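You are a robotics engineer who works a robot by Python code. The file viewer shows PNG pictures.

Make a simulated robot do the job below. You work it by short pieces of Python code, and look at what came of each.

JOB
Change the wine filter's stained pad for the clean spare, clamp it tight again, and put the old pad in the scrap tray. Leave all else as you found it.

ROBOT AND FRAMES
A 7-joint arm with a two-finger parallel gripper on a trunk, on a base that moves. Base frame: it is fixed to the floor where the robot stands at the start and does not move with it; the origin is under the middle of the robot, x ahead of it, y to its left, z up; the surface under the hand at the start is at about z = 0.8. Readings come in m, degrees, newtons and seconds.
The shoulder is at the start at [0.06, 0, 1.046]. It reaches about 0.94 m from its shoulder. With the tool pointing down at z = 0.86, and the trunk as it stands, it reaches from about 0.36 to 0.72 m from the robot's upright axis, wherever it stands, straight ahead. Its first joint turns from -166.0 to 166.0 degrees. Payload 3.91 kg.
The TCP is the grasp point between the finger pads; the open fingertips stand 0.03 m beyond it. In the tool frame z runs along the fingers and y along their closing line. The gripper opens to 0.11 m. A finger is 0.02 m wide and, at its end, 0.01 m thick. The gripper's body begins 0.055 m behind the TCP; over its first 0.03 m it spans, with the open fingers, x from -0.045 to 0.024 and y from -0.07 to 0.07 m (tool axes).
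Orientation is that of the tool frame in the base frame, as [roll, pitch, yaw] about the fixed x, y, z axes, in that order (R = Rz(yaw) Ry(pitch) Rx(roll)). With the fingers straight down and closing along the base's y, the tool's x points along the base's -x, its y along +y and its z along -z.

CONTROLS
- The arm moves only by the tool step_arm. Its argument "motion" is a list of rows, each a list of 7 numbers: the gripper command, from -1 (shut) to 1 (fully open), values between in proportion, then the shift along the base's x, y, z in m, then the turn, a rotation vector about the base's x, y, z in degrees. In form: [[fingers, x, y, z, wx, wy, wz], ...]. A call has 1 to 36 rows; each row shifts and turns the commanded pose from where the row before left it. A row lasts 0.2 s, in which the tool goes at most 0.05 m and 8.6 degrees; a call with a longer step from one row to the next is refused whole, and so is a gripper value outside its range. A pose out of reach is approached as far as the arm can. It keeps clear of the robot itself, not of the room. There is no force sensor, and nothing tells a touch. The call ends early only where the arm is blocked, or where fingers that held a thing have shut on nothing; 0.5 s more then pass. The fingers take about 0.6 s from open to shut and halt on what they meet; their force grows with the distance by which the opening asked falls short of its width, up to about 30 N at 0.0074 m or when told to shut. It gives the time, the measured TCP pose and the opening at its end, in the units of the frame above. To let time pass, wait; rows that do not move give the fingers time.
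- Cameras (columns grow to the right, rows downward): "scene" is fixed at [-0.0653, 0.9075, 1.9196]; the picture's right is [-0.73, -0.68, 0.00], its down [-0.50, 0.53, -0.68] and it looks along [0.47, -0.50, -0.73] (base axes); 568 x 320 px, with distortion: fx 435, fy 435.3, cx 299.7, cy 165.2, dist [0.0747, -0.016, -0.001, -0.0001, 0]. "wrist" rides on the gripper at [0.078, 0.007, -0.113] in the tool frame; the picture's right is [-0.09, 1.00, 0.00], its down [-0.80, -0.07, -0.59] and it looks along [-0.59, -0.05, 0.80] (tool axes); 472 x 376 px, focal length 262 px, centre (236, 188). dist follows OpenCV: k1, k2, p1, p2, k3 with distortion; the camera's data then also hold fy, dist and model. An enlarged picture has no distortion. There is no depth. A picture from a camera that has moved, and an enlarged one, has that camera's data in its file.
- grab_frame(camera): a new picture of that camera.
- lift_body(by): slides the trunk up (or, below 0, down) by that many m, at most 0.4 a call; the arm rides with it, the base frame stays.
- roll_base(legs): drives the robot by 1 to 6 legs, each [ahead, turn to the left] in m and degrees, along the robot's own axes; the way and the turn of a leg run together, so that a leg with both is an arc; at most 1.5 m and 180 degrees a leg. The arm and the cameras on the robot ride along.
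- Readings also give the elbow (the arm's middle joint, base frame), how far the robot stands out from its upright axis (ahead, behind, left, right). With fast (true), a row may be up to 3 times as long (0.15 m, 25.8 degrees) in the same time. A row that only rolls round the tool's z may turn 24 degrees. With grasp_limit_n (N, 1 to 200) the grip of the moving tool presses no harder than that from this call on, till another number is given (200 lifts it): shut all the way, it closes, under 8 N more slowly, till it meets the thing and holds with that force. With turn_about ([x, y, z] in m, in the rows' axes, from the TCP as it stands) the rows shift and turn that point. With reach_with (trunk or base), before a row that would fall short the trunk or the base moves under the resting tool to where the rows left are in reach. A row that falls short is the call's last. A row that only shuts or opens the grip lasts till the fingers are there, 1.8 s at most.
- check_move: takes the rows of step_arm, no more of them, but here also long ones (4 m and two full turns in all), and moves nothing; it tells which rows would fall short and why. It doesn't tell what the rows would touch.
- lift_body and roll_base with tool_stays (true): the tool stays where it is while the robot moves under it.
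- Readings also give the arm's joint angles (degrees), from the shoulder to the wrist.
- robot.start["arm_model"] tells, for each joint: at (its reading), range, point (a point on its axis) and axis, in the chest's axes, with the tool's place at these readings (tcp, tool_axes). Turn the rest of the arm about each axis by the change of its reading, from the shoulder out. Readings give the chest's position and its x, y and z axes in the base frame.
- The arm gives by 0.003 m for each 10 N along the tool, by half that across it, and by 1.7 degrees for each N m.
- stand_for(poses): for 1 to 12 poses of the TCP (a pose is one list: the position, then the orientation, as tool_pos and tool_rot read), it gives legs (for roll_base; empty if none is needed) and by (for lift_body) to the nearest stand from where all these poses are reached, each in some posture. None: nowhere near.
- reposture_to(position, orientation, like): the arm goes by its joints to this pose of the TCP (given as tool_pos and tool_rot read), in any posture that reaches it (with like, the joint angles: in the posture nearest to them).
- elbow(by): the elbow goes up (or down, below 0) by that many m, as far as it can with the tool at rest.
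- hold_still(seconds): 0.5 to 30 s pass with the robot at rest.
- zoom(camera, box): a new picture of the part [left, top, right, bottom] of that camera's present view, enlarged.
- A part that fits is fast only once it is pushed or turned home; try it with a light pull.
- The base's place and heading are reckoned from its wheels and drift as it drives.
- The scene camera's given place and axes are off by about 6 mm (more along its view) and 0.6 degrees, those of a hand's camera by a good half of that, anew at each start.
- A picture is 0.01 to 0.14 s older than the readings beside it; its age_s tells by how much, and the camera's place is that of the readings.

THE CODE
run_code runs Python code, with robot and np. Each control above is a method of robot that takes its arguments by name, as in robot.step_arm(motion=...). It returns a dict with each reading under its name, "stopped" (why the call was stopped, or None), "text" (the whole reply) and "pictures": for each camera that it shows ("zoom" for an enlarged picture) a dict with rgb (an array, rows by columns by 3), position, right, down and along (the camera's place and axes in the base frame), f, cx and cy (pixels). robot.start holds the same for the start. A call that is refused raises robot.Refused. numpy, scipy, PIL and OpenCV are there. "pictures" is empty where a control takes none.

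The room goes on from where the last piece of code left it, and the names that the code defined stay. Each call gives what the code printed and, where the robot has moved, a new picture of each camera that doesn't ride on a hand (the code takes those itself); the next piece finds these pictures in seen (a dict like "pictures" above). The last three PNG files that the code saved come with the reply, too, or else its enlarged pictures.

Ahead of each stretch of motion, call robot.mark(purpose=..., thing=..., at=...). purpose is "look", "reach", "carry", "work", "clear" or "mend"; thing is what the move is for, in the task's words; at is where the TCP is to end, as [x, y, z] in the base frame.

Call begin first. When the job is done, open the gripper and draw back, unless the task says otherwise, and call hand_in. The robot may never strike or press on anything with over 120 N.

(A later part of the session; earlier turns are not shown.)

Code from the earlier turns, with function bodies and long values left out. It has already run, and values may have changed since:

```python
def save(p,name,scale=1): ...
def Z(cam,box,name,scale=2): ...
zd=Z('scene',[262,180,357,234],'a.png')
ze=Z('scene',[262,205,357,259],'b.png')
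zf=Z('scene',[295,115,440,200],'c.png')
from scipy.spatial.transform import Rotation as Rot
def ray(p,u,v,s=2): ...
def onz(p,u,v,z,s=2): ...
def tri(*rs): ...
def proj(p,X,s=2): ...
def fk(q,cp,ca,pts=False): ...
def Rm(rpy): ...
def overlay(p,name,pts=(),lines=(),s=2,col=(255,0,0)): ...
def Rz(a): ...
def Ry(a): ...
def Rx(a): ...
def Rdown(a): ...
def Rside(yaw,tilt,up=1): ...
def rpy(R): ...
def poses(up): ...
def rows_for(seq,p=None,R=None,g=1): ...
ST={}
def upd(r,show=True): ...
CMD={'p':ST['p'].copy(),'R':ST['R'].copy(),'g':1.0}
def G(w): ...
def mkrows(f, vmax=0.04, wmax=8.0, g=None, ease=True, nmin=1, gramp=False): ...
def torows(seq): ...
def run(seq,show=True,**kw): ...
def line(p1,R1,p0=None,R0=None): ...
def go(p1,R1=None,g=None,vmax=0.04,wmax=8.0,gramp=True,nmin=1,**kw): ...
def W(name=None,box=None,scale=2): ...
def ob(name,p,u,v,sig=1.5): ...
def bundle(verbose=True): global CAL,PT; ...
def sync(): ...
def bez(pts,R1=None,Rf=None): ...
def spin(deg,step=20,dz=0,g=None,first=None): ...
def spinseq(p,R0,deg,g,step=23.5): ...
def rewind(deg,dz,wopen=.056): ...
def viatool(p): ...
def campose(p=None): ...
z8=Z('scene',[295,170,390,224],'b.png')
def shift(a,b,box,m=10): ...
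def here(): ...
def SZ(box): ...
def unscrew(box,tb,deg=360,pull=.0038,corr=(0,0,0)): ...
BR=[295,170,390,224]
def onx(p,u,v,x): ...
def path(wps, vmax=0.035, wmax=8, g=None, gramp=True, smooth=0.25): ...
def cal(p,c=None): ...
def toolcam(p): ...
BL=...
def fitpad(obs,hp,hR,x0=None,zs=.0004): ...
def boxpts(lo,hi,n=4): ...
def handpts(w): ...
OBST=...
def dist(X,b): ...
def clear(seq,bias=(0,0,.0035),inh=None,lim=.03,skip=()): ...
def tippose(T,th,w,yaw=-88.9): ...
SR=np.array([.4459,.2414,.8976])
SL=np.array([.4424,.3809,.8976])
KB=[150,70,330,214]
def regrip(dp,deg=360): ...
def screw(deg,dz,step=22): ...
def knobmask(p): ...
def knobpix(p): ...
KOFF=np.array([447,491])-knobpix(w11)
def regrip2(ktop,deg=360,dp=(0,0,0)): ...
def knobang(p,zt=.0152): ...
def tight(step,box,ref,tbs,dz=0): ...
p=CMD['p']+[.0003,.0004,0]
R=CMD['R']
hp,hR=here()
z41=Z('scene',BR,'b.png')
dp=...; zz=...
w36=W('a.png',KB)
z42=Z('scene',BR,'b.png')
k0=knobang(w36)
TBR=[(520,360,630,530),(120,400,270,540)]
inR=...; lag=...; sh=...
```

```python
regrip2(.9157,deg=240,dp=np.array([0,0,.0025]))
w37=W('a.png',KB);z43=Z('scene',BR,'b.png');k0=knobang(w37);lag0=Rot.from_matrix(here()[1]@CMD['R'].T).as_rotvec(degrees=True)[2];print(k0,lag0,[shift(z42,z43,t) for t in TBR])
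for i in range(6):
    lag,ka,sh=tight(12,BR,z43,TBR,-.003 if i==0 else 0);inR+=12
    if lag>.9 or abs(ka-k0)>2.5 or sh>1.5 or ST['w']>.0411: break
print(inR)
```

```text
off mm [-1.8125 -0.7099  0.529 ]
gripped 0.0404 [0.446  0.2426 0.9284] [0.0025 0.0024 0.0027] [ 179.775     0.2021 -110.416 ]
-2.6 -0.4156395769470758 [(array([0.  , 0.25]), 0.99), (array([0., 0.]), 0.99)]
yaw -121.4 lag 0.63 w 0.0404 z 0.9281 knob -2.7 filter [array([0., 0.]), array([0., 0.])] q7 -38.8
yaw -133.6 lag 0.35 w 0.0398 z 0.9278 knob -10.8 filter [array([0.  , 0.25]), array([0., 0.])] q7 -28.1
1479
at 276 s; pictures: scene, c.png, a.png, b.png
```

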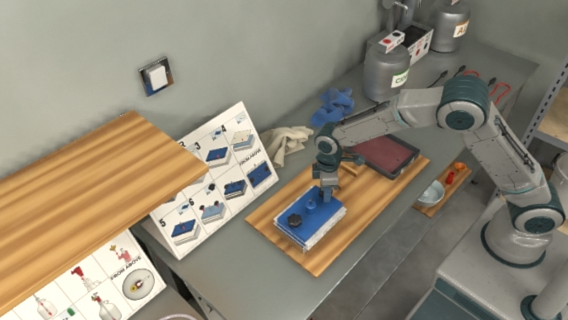

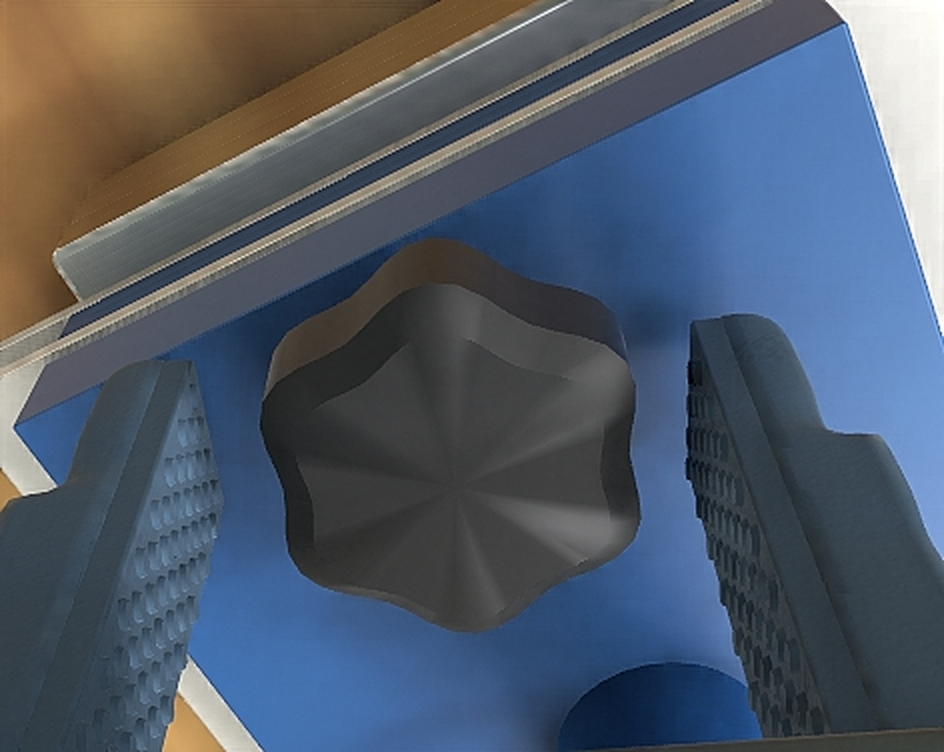

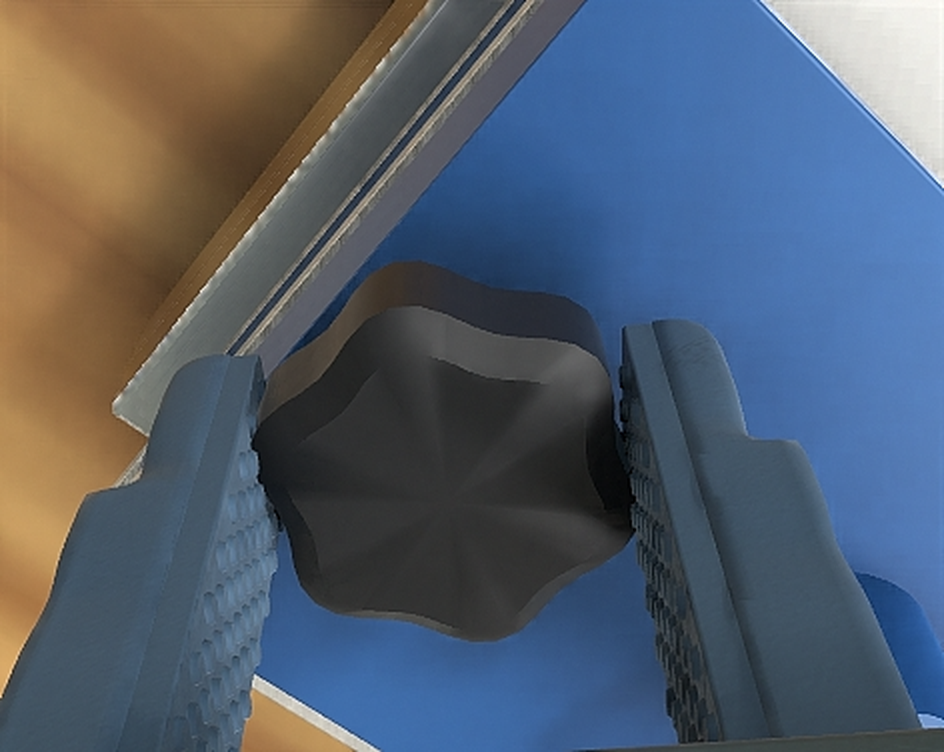

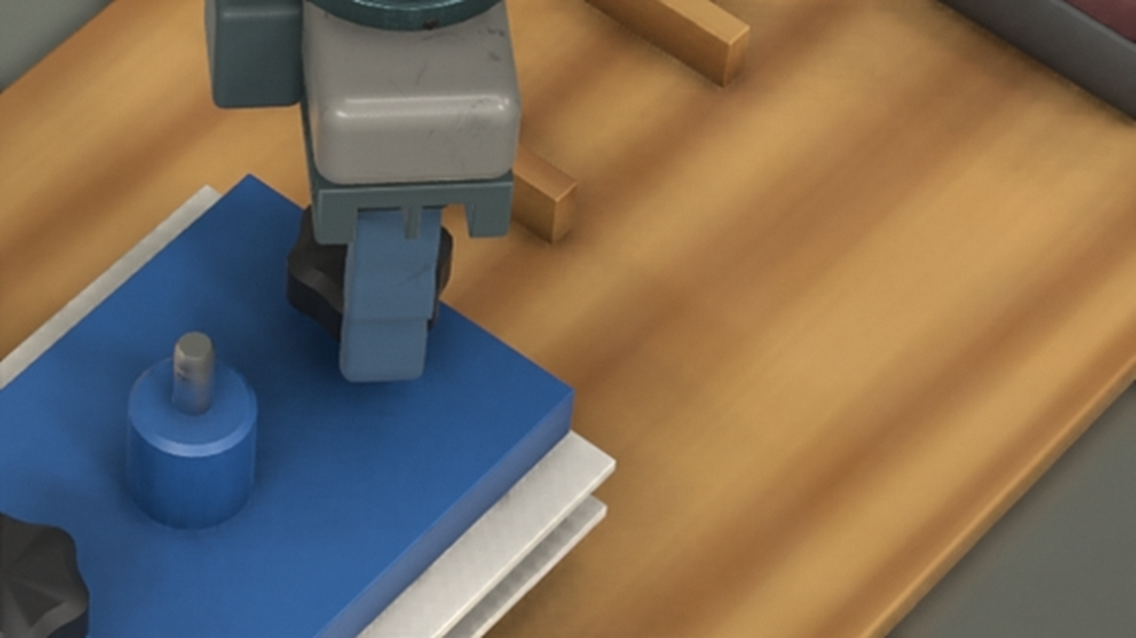

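```python
lag,ka,sh=tight(10,BR,z43,TBR,.0015);inR+=10
```

```text
yaw -142.6 lag 1.41 w 0.0395 z 0.9288 knob -16.1 filter [array([0.  , 0.25]), array([0., 0.])] q7 -20.2
at 277 s; pictures: scene, a.png, b.png
```

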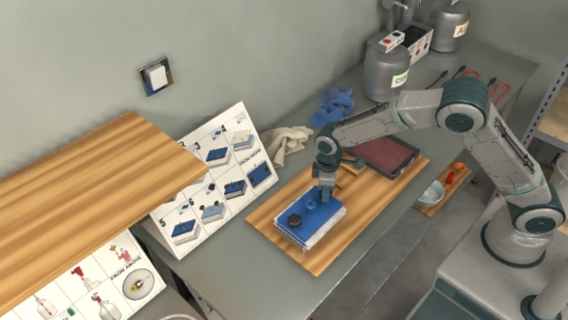

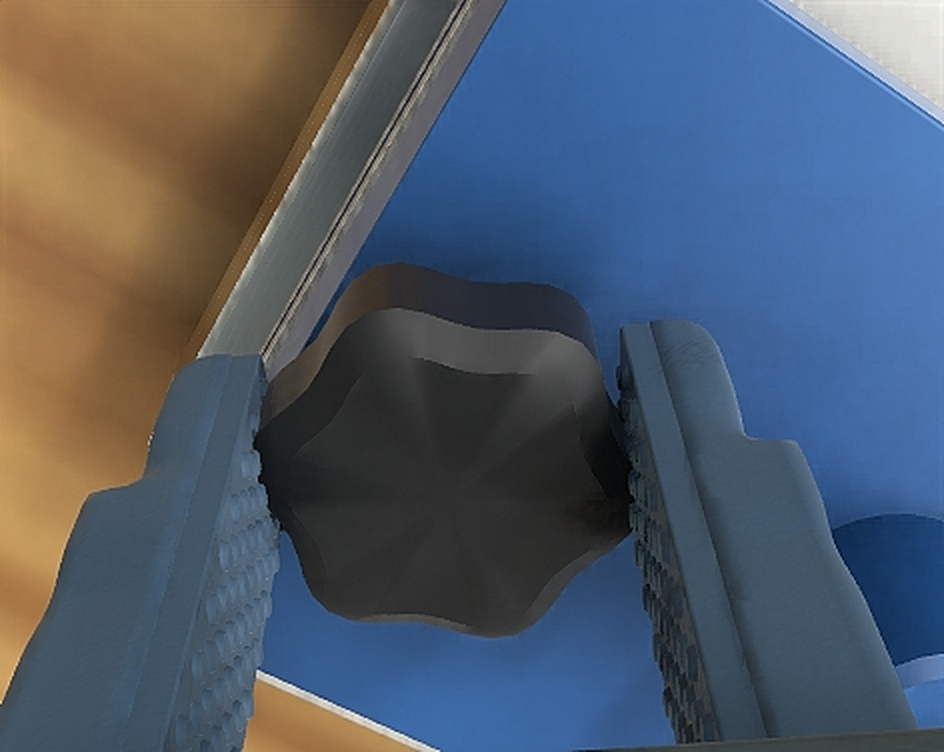

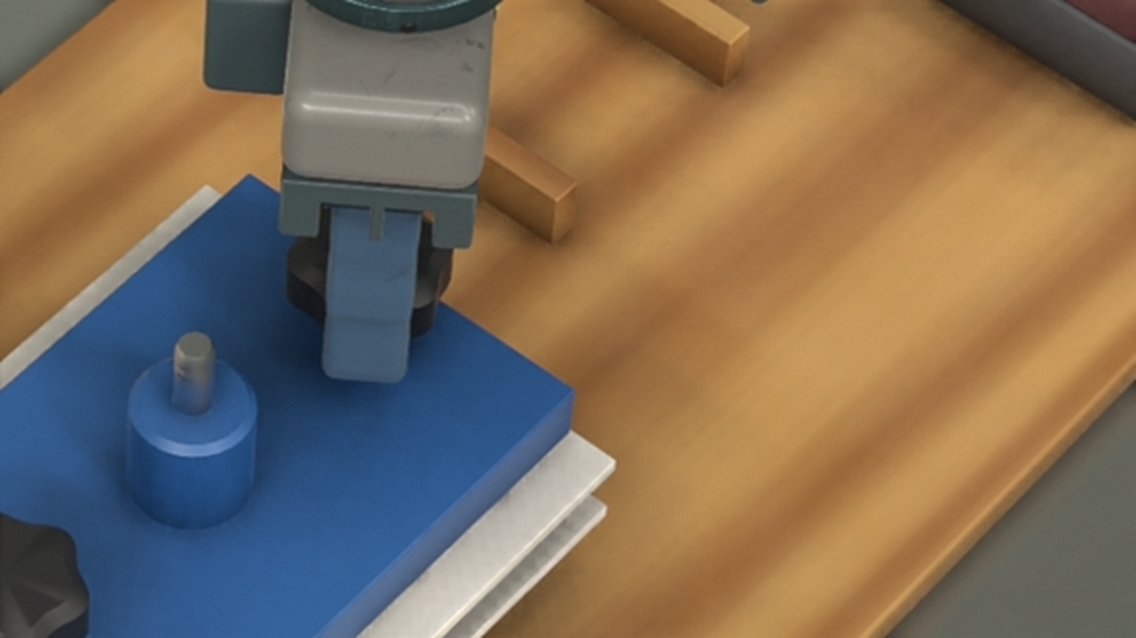

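```python
g=G(.056)
robot.mark(purpose='clear',thing="filter's right clamp knob",at=[.4455,.2415,.98])
run([(g,CMD['p']+[0,0,.001],CMD['R']),(g,CMD['p']+[0,0,.002],CMD['R'])])
B=np.array([.001,.001,.002]);pg=np.array([.4424,.3813,.928])
seq=path([([.444,.241,.992],Rdown(34)),([.4414,.380,.992],Rdown(26)),(pg-B+[0,0,.03],Rdown(25)),(pg-B,Rdown(25))],vmax=.022,wmax=8)
t=robot.check_move(motion=torows(seq))['text'];print(len(seq),t);assert t.startswith('every')
fp=np.vstack([handpts(.056)['lowf'],handpts(.056)['lowf']*[1,-1,1]]);dmin=min(dist(fp@s[2].T+s[1]+B,OBST['boss']) for s in seq);print(dmin);assert dmin>.007
robot.mark(purpose='reach',thing="filter's left clamp knob",at=pg.tolist())
r=run(seq);hp,hR=here();print(hp,rpy(hR))
wk=W('a.png',KB);X=onz(cal(wk),*(knobpix(wk)+KOFF),.9157);e=X+[0,0,.0125]-hp;print(e*1000,knobang(wk))
```

```text
t 277.7 p [0.4449 0.24   0.9286] rot [179.8, -0.1, -144.3] w 0.056 q [-37.2  33.9 -15.4  97.9  11.4  48.4 -18.8] trunk [-0.491, 0.119]  
   err mm [ 1.4125 -0.1901  2.3355] deg [ 0.1  0.2 -0.3]
13 every row is in reach
0.010283844097424388
t 280.7 p [0.4409 0.3813 0.9286] rot [179.9, -0.3, -155.5] w 0.056 q [-48.3  43.6 -16.3  79.9  13.   57.3   4.9] trunk [-0.491, 0.119]  
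   err mm [-0.5  1.   2.6] deg [-0.03  0.31 -0.5 ]
[0.441  0.3814 0.9286] [ 179.9192   -0.2919 -155.4274]
[ 0.7391  0.2125 -0.4026] -1.4
at 281 s; pictures: scene, a.png
```

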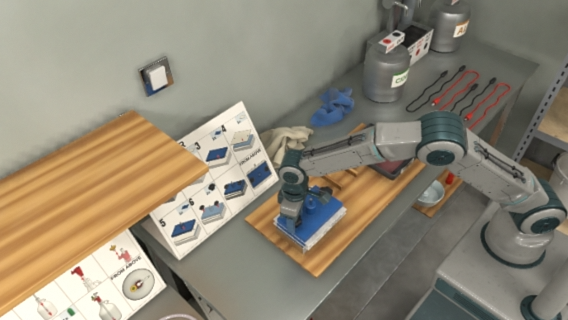

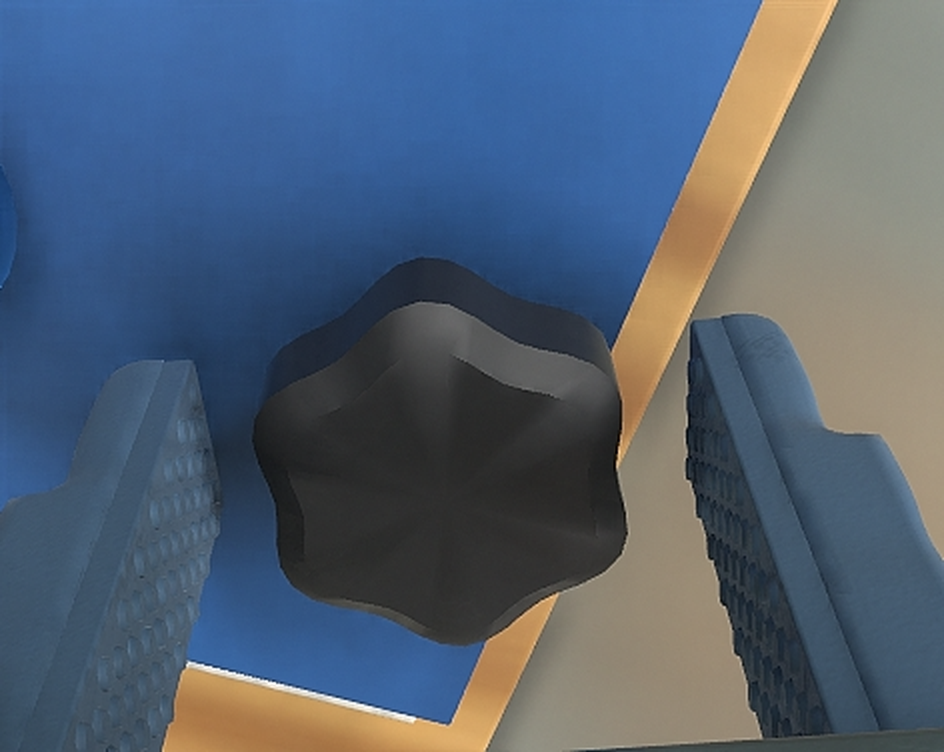

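```python
robot.mark(purpose='work',thing="filter's left clamp knob",at=[.442,.3813,.928])
run([(-1,CMD['p']+[.0007,0,0],CMD['R'])])
w38=W('a.png',KB);z44=Z('scene',BL,'b.png');k0=knobang(w38);print(k0)
TBL=[(290,440,400,560),(1040,130,1112,260)]
for i in range(5):
    lag,ka,sh=tight(18 if i==0 else 11,BL,z44,TBL,-.002 if i==0 else 0)
    if abs(ka-k0)>11 or sh>2 or lag>1.6: break
```

```text
t 281.2 p [0.441  0.3809 0.9291] rot [179.9, -0.1, -155.4] w 0.0405 q [-48.3  43.6 -16.4  79.8  13.   57.4   4.9] trunk [-0.491, 0.119]  
   err mm [-1.1  0.6  3.1] deg [ 0.05  0.13 -0.4 ]
-1.3
yaw -172.2 lag 0.81 w 0.0405 z 0.9286 knob -1.4 filter [array([0., 0.]), array([0., 0.])] q7 19.6
yaw 176.4 lag 0.45 w 0.0402 z 0.9289 knob -8.6 filter [array([0., 0.]), array([0., 0.])] q7 28.7
yaw 166.3 lag 1.31 w 0.0396 z 0.9288 knob -15.5 filter [array([0., 0.]), array([0., 0.])] q7 37.6
at 284 s; pictures: scene, a.png, b.png
```

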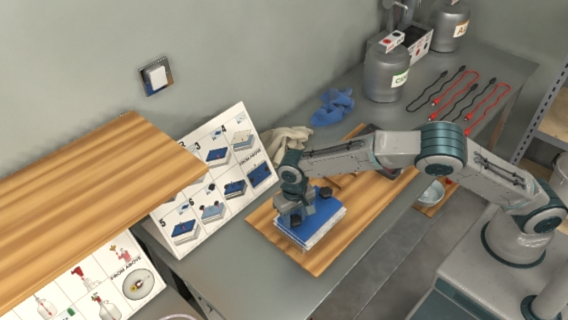

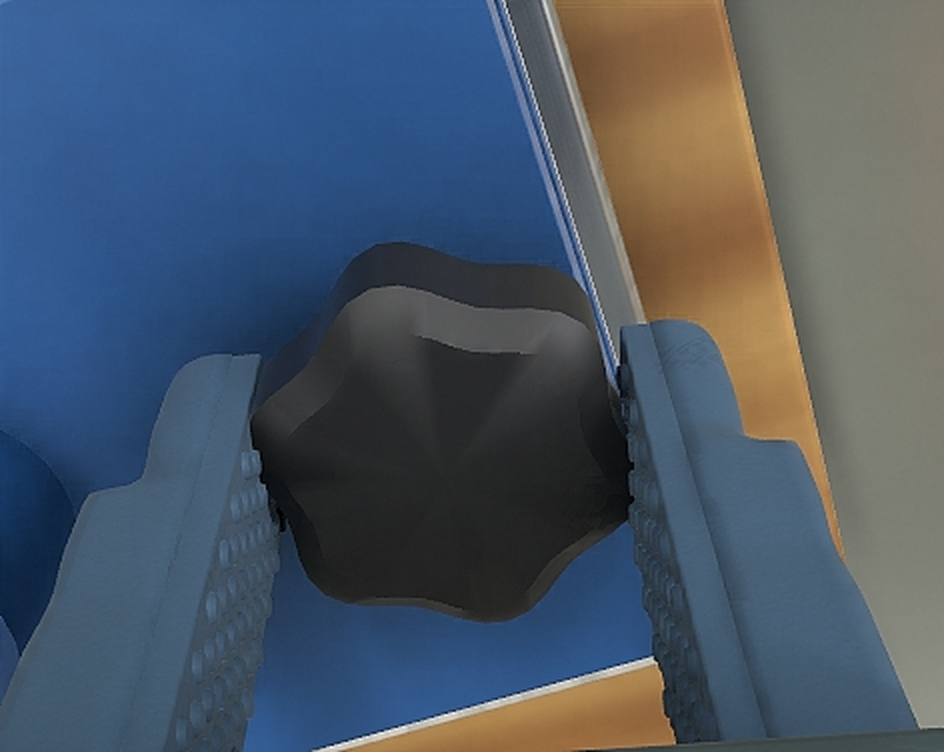

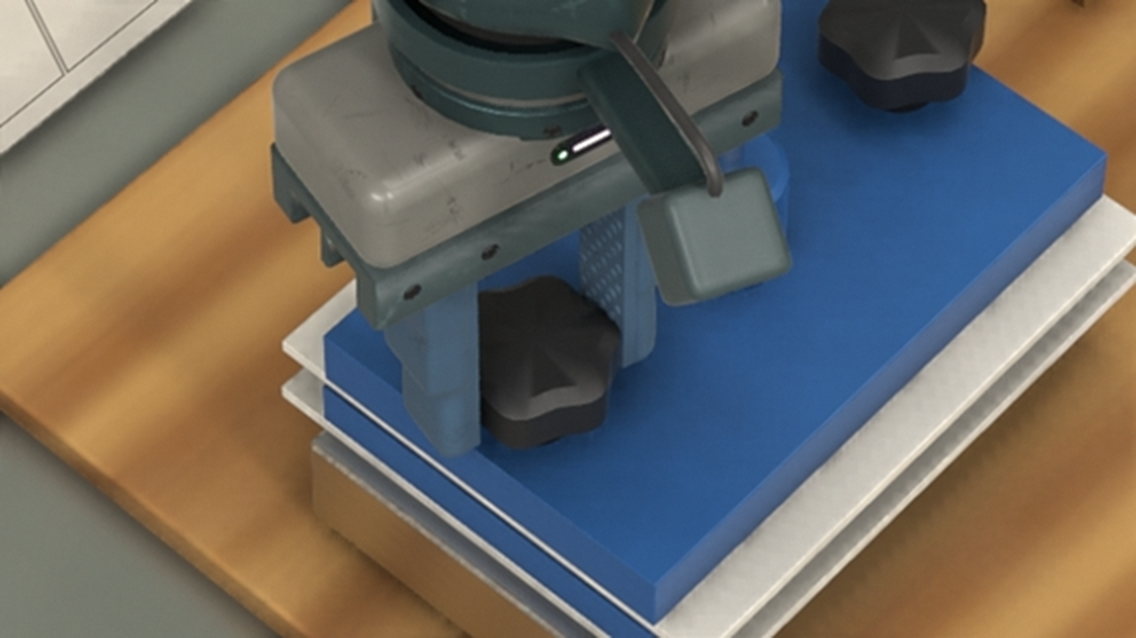

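```python
g=G(.056)
robot.mark(purpose='clear',thing="filter's left clamp knob",at=[.37,.30,1.07])
run([(g,CMD['p']+[0,0,.001],CMD['R']),(g,CMD['p']+[0,0,.002],CMD['R'])])
seq=path([([.442,.381,1.0],CMD['R']),([.35,.24,1.06],Rdown(0))],vmax=.03)
seq=[(G(.056) if p[2]<.985 else 1.0,p,R) for g,p,R in seq]
r=run(seq)
zE=Z('scene',[262,180,357,234],'a.png');zE2=Z('scene',[262,205,357,259],'b.png');zE3=Z('scene',[295,115,440,200],'c.png')
for n,t in dict(kR=(675,65,855,245),kL=(298,390,488,580),noz=(555,205,615,300),corner=(900,240,975,300)).items(): print(n,shift(zd,zE,t))
print('tray',shift(zf,zE3,(800,310,975,450)))
```

```text
t 284.7 p [0.4426 0.3803 0.9294] rot [180.0, -0.3, 164.8] w 0.0566 q [-54.   45.4 -26.3  79.5  21.5  58.8  38.9] trunk [-0.491, 0.119]  
   err mm [0.5 0.  3.4] deg [ 0.08  0.29 -0.2 ]
t 287.8 p [0.3525 0.2383 1.0627] rot [179.7, -0.1, 179.5] w 0.1097 q [-54.8  13.6 -27.9 106.5   7.4  60.2  24.5] trunk [-0.491, 0.119]  
   err mm [ 2.5 -1.7  2.7] deg [ 0.3  0.1 -0.5]
kR (array([-1.75, -2.5 ]), 0.61)
kL (array([-1.25, -3.5 ]), 0.99)
noz (array([-1.25, -1.  ]), 0.97)
corner (array([-1.25, -2.25]), 0.97)
tray (array([-0.25, -0.5 ]), 0.96)
at 288 s; pictures: scene, a.png, b.png, c.png
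```

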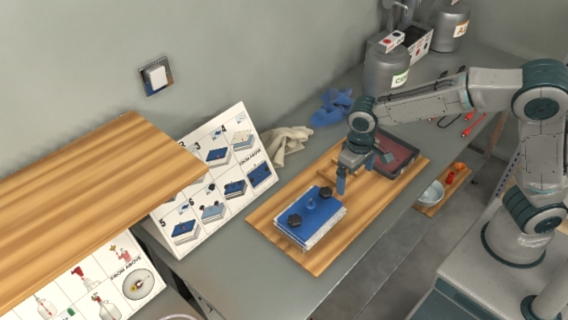

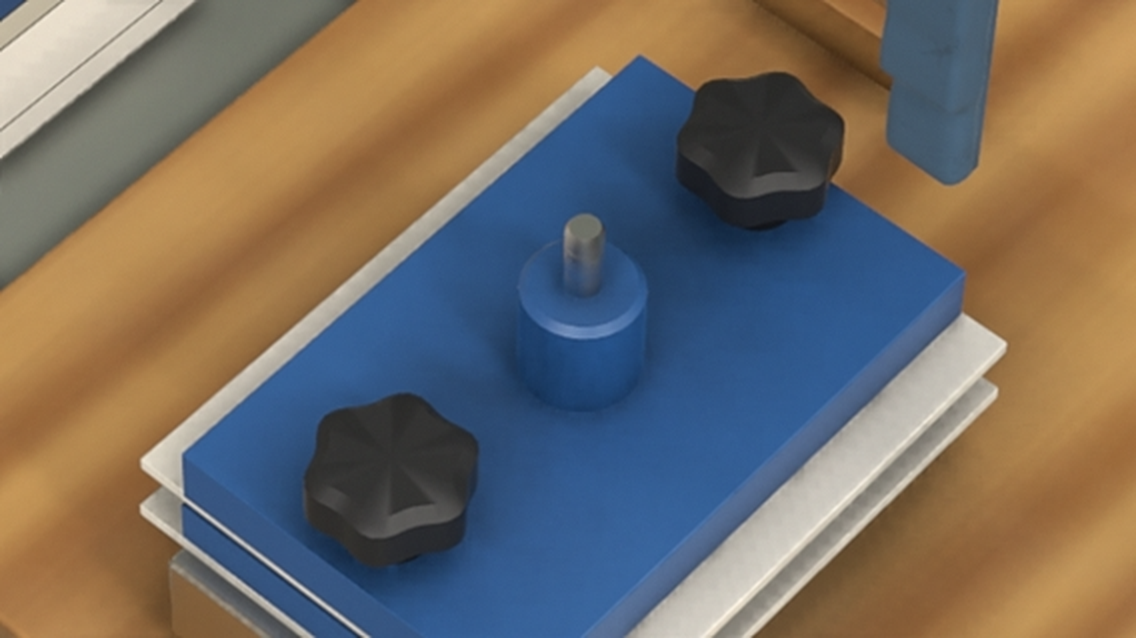

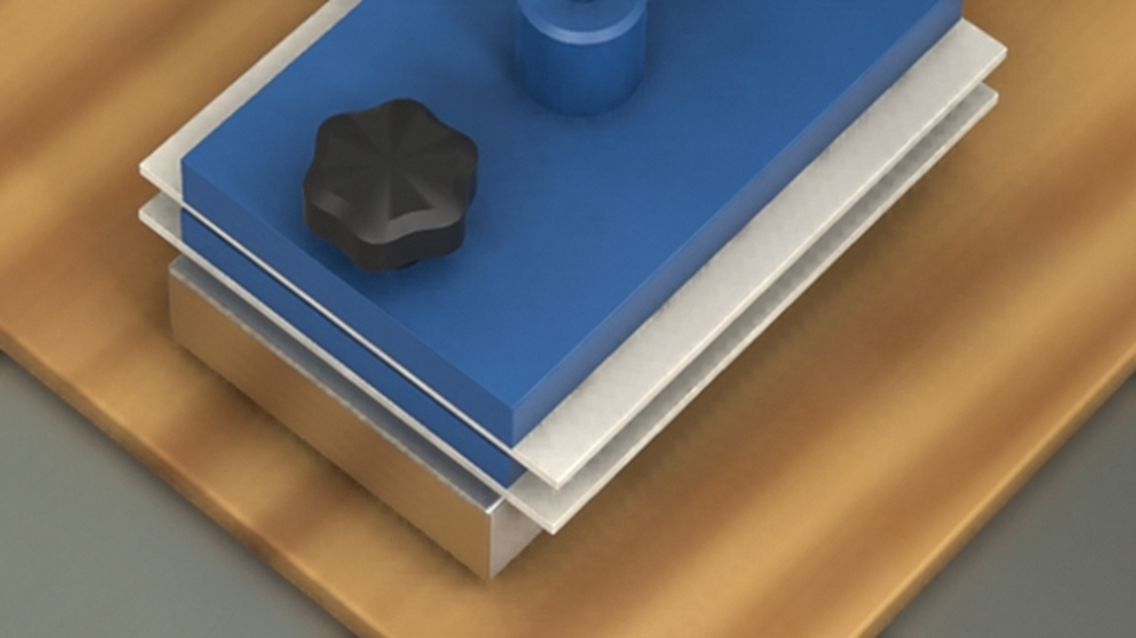

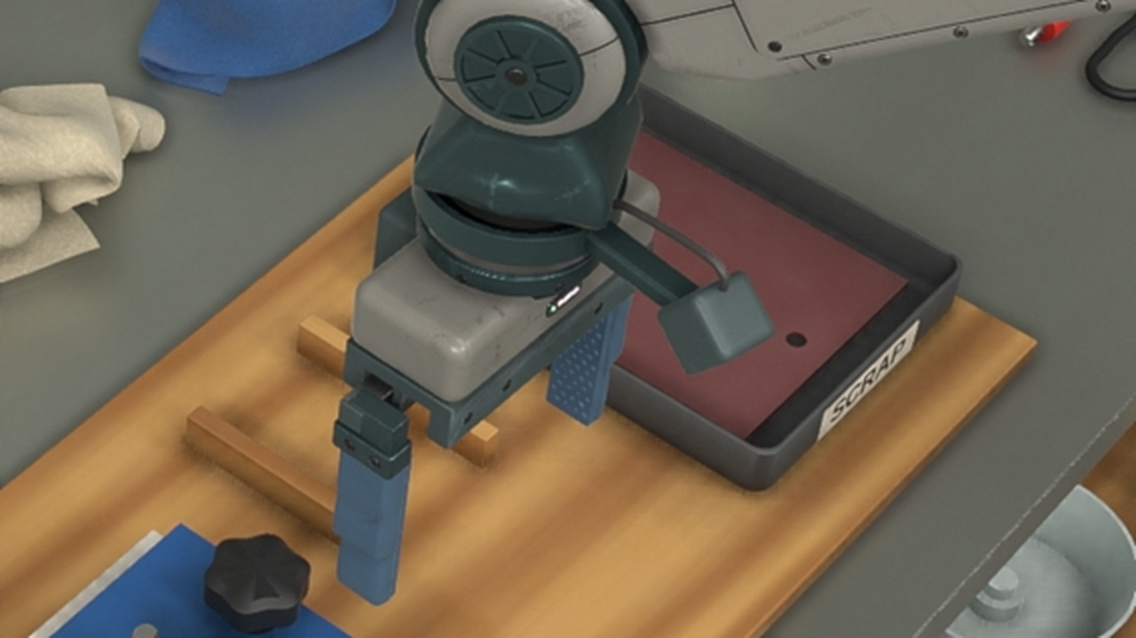

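```python
print('base',shift(ze,zE2,(440,505,530,595)),shift(ze,zE2,(160,262,240,360)),'left knob',shift(ze,zE2,(298,95,488,285)))
c=cal(zE);print('knob tops',onx(c,761,131,SR[0]),onx(c,392,461,SL[0]),'start',PT['kR'])
W('a.png');save(robot.grab_frame(camera='scene')['pictures']['scene'],'b.png',2)
```

```text
base (array([-1.25, -3.25]), 0.97) (array([-1.5,  0.5]), 0.93) left knob (array([-1.25, -3.5 ]), 0.99)
knob tops [0.4459 0.2415 0.9146] [0.4424 0.3813 0.9154] start [0.4443 0.2414 0.9155]
at 288 s; pictures: a.png, b.png
```

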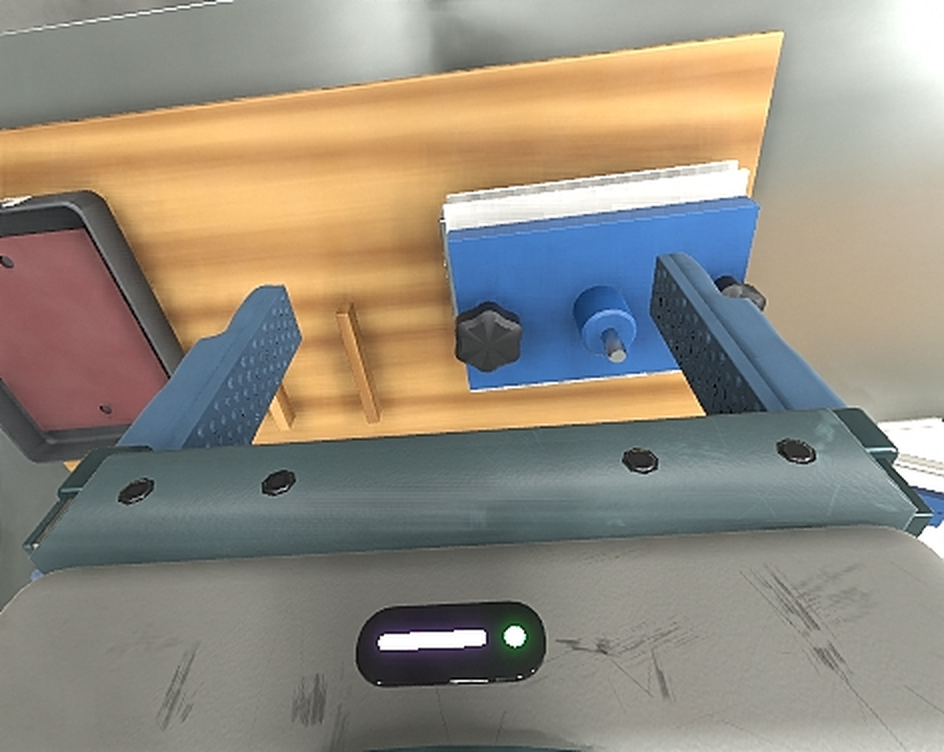

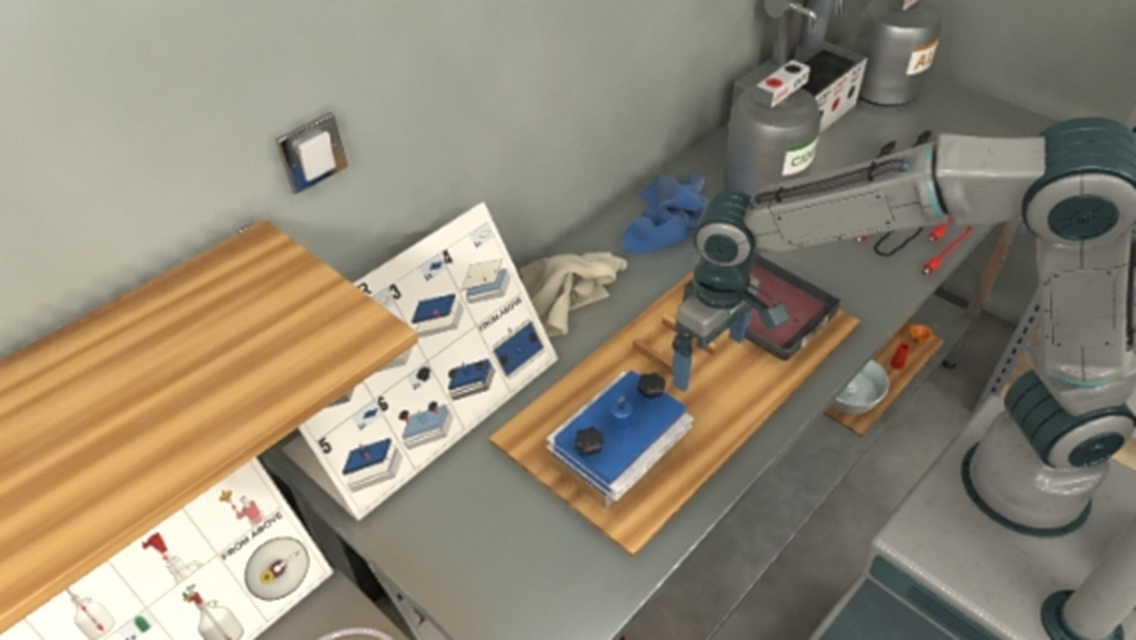

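Request:
hand_in()

```text
Handed in.
```

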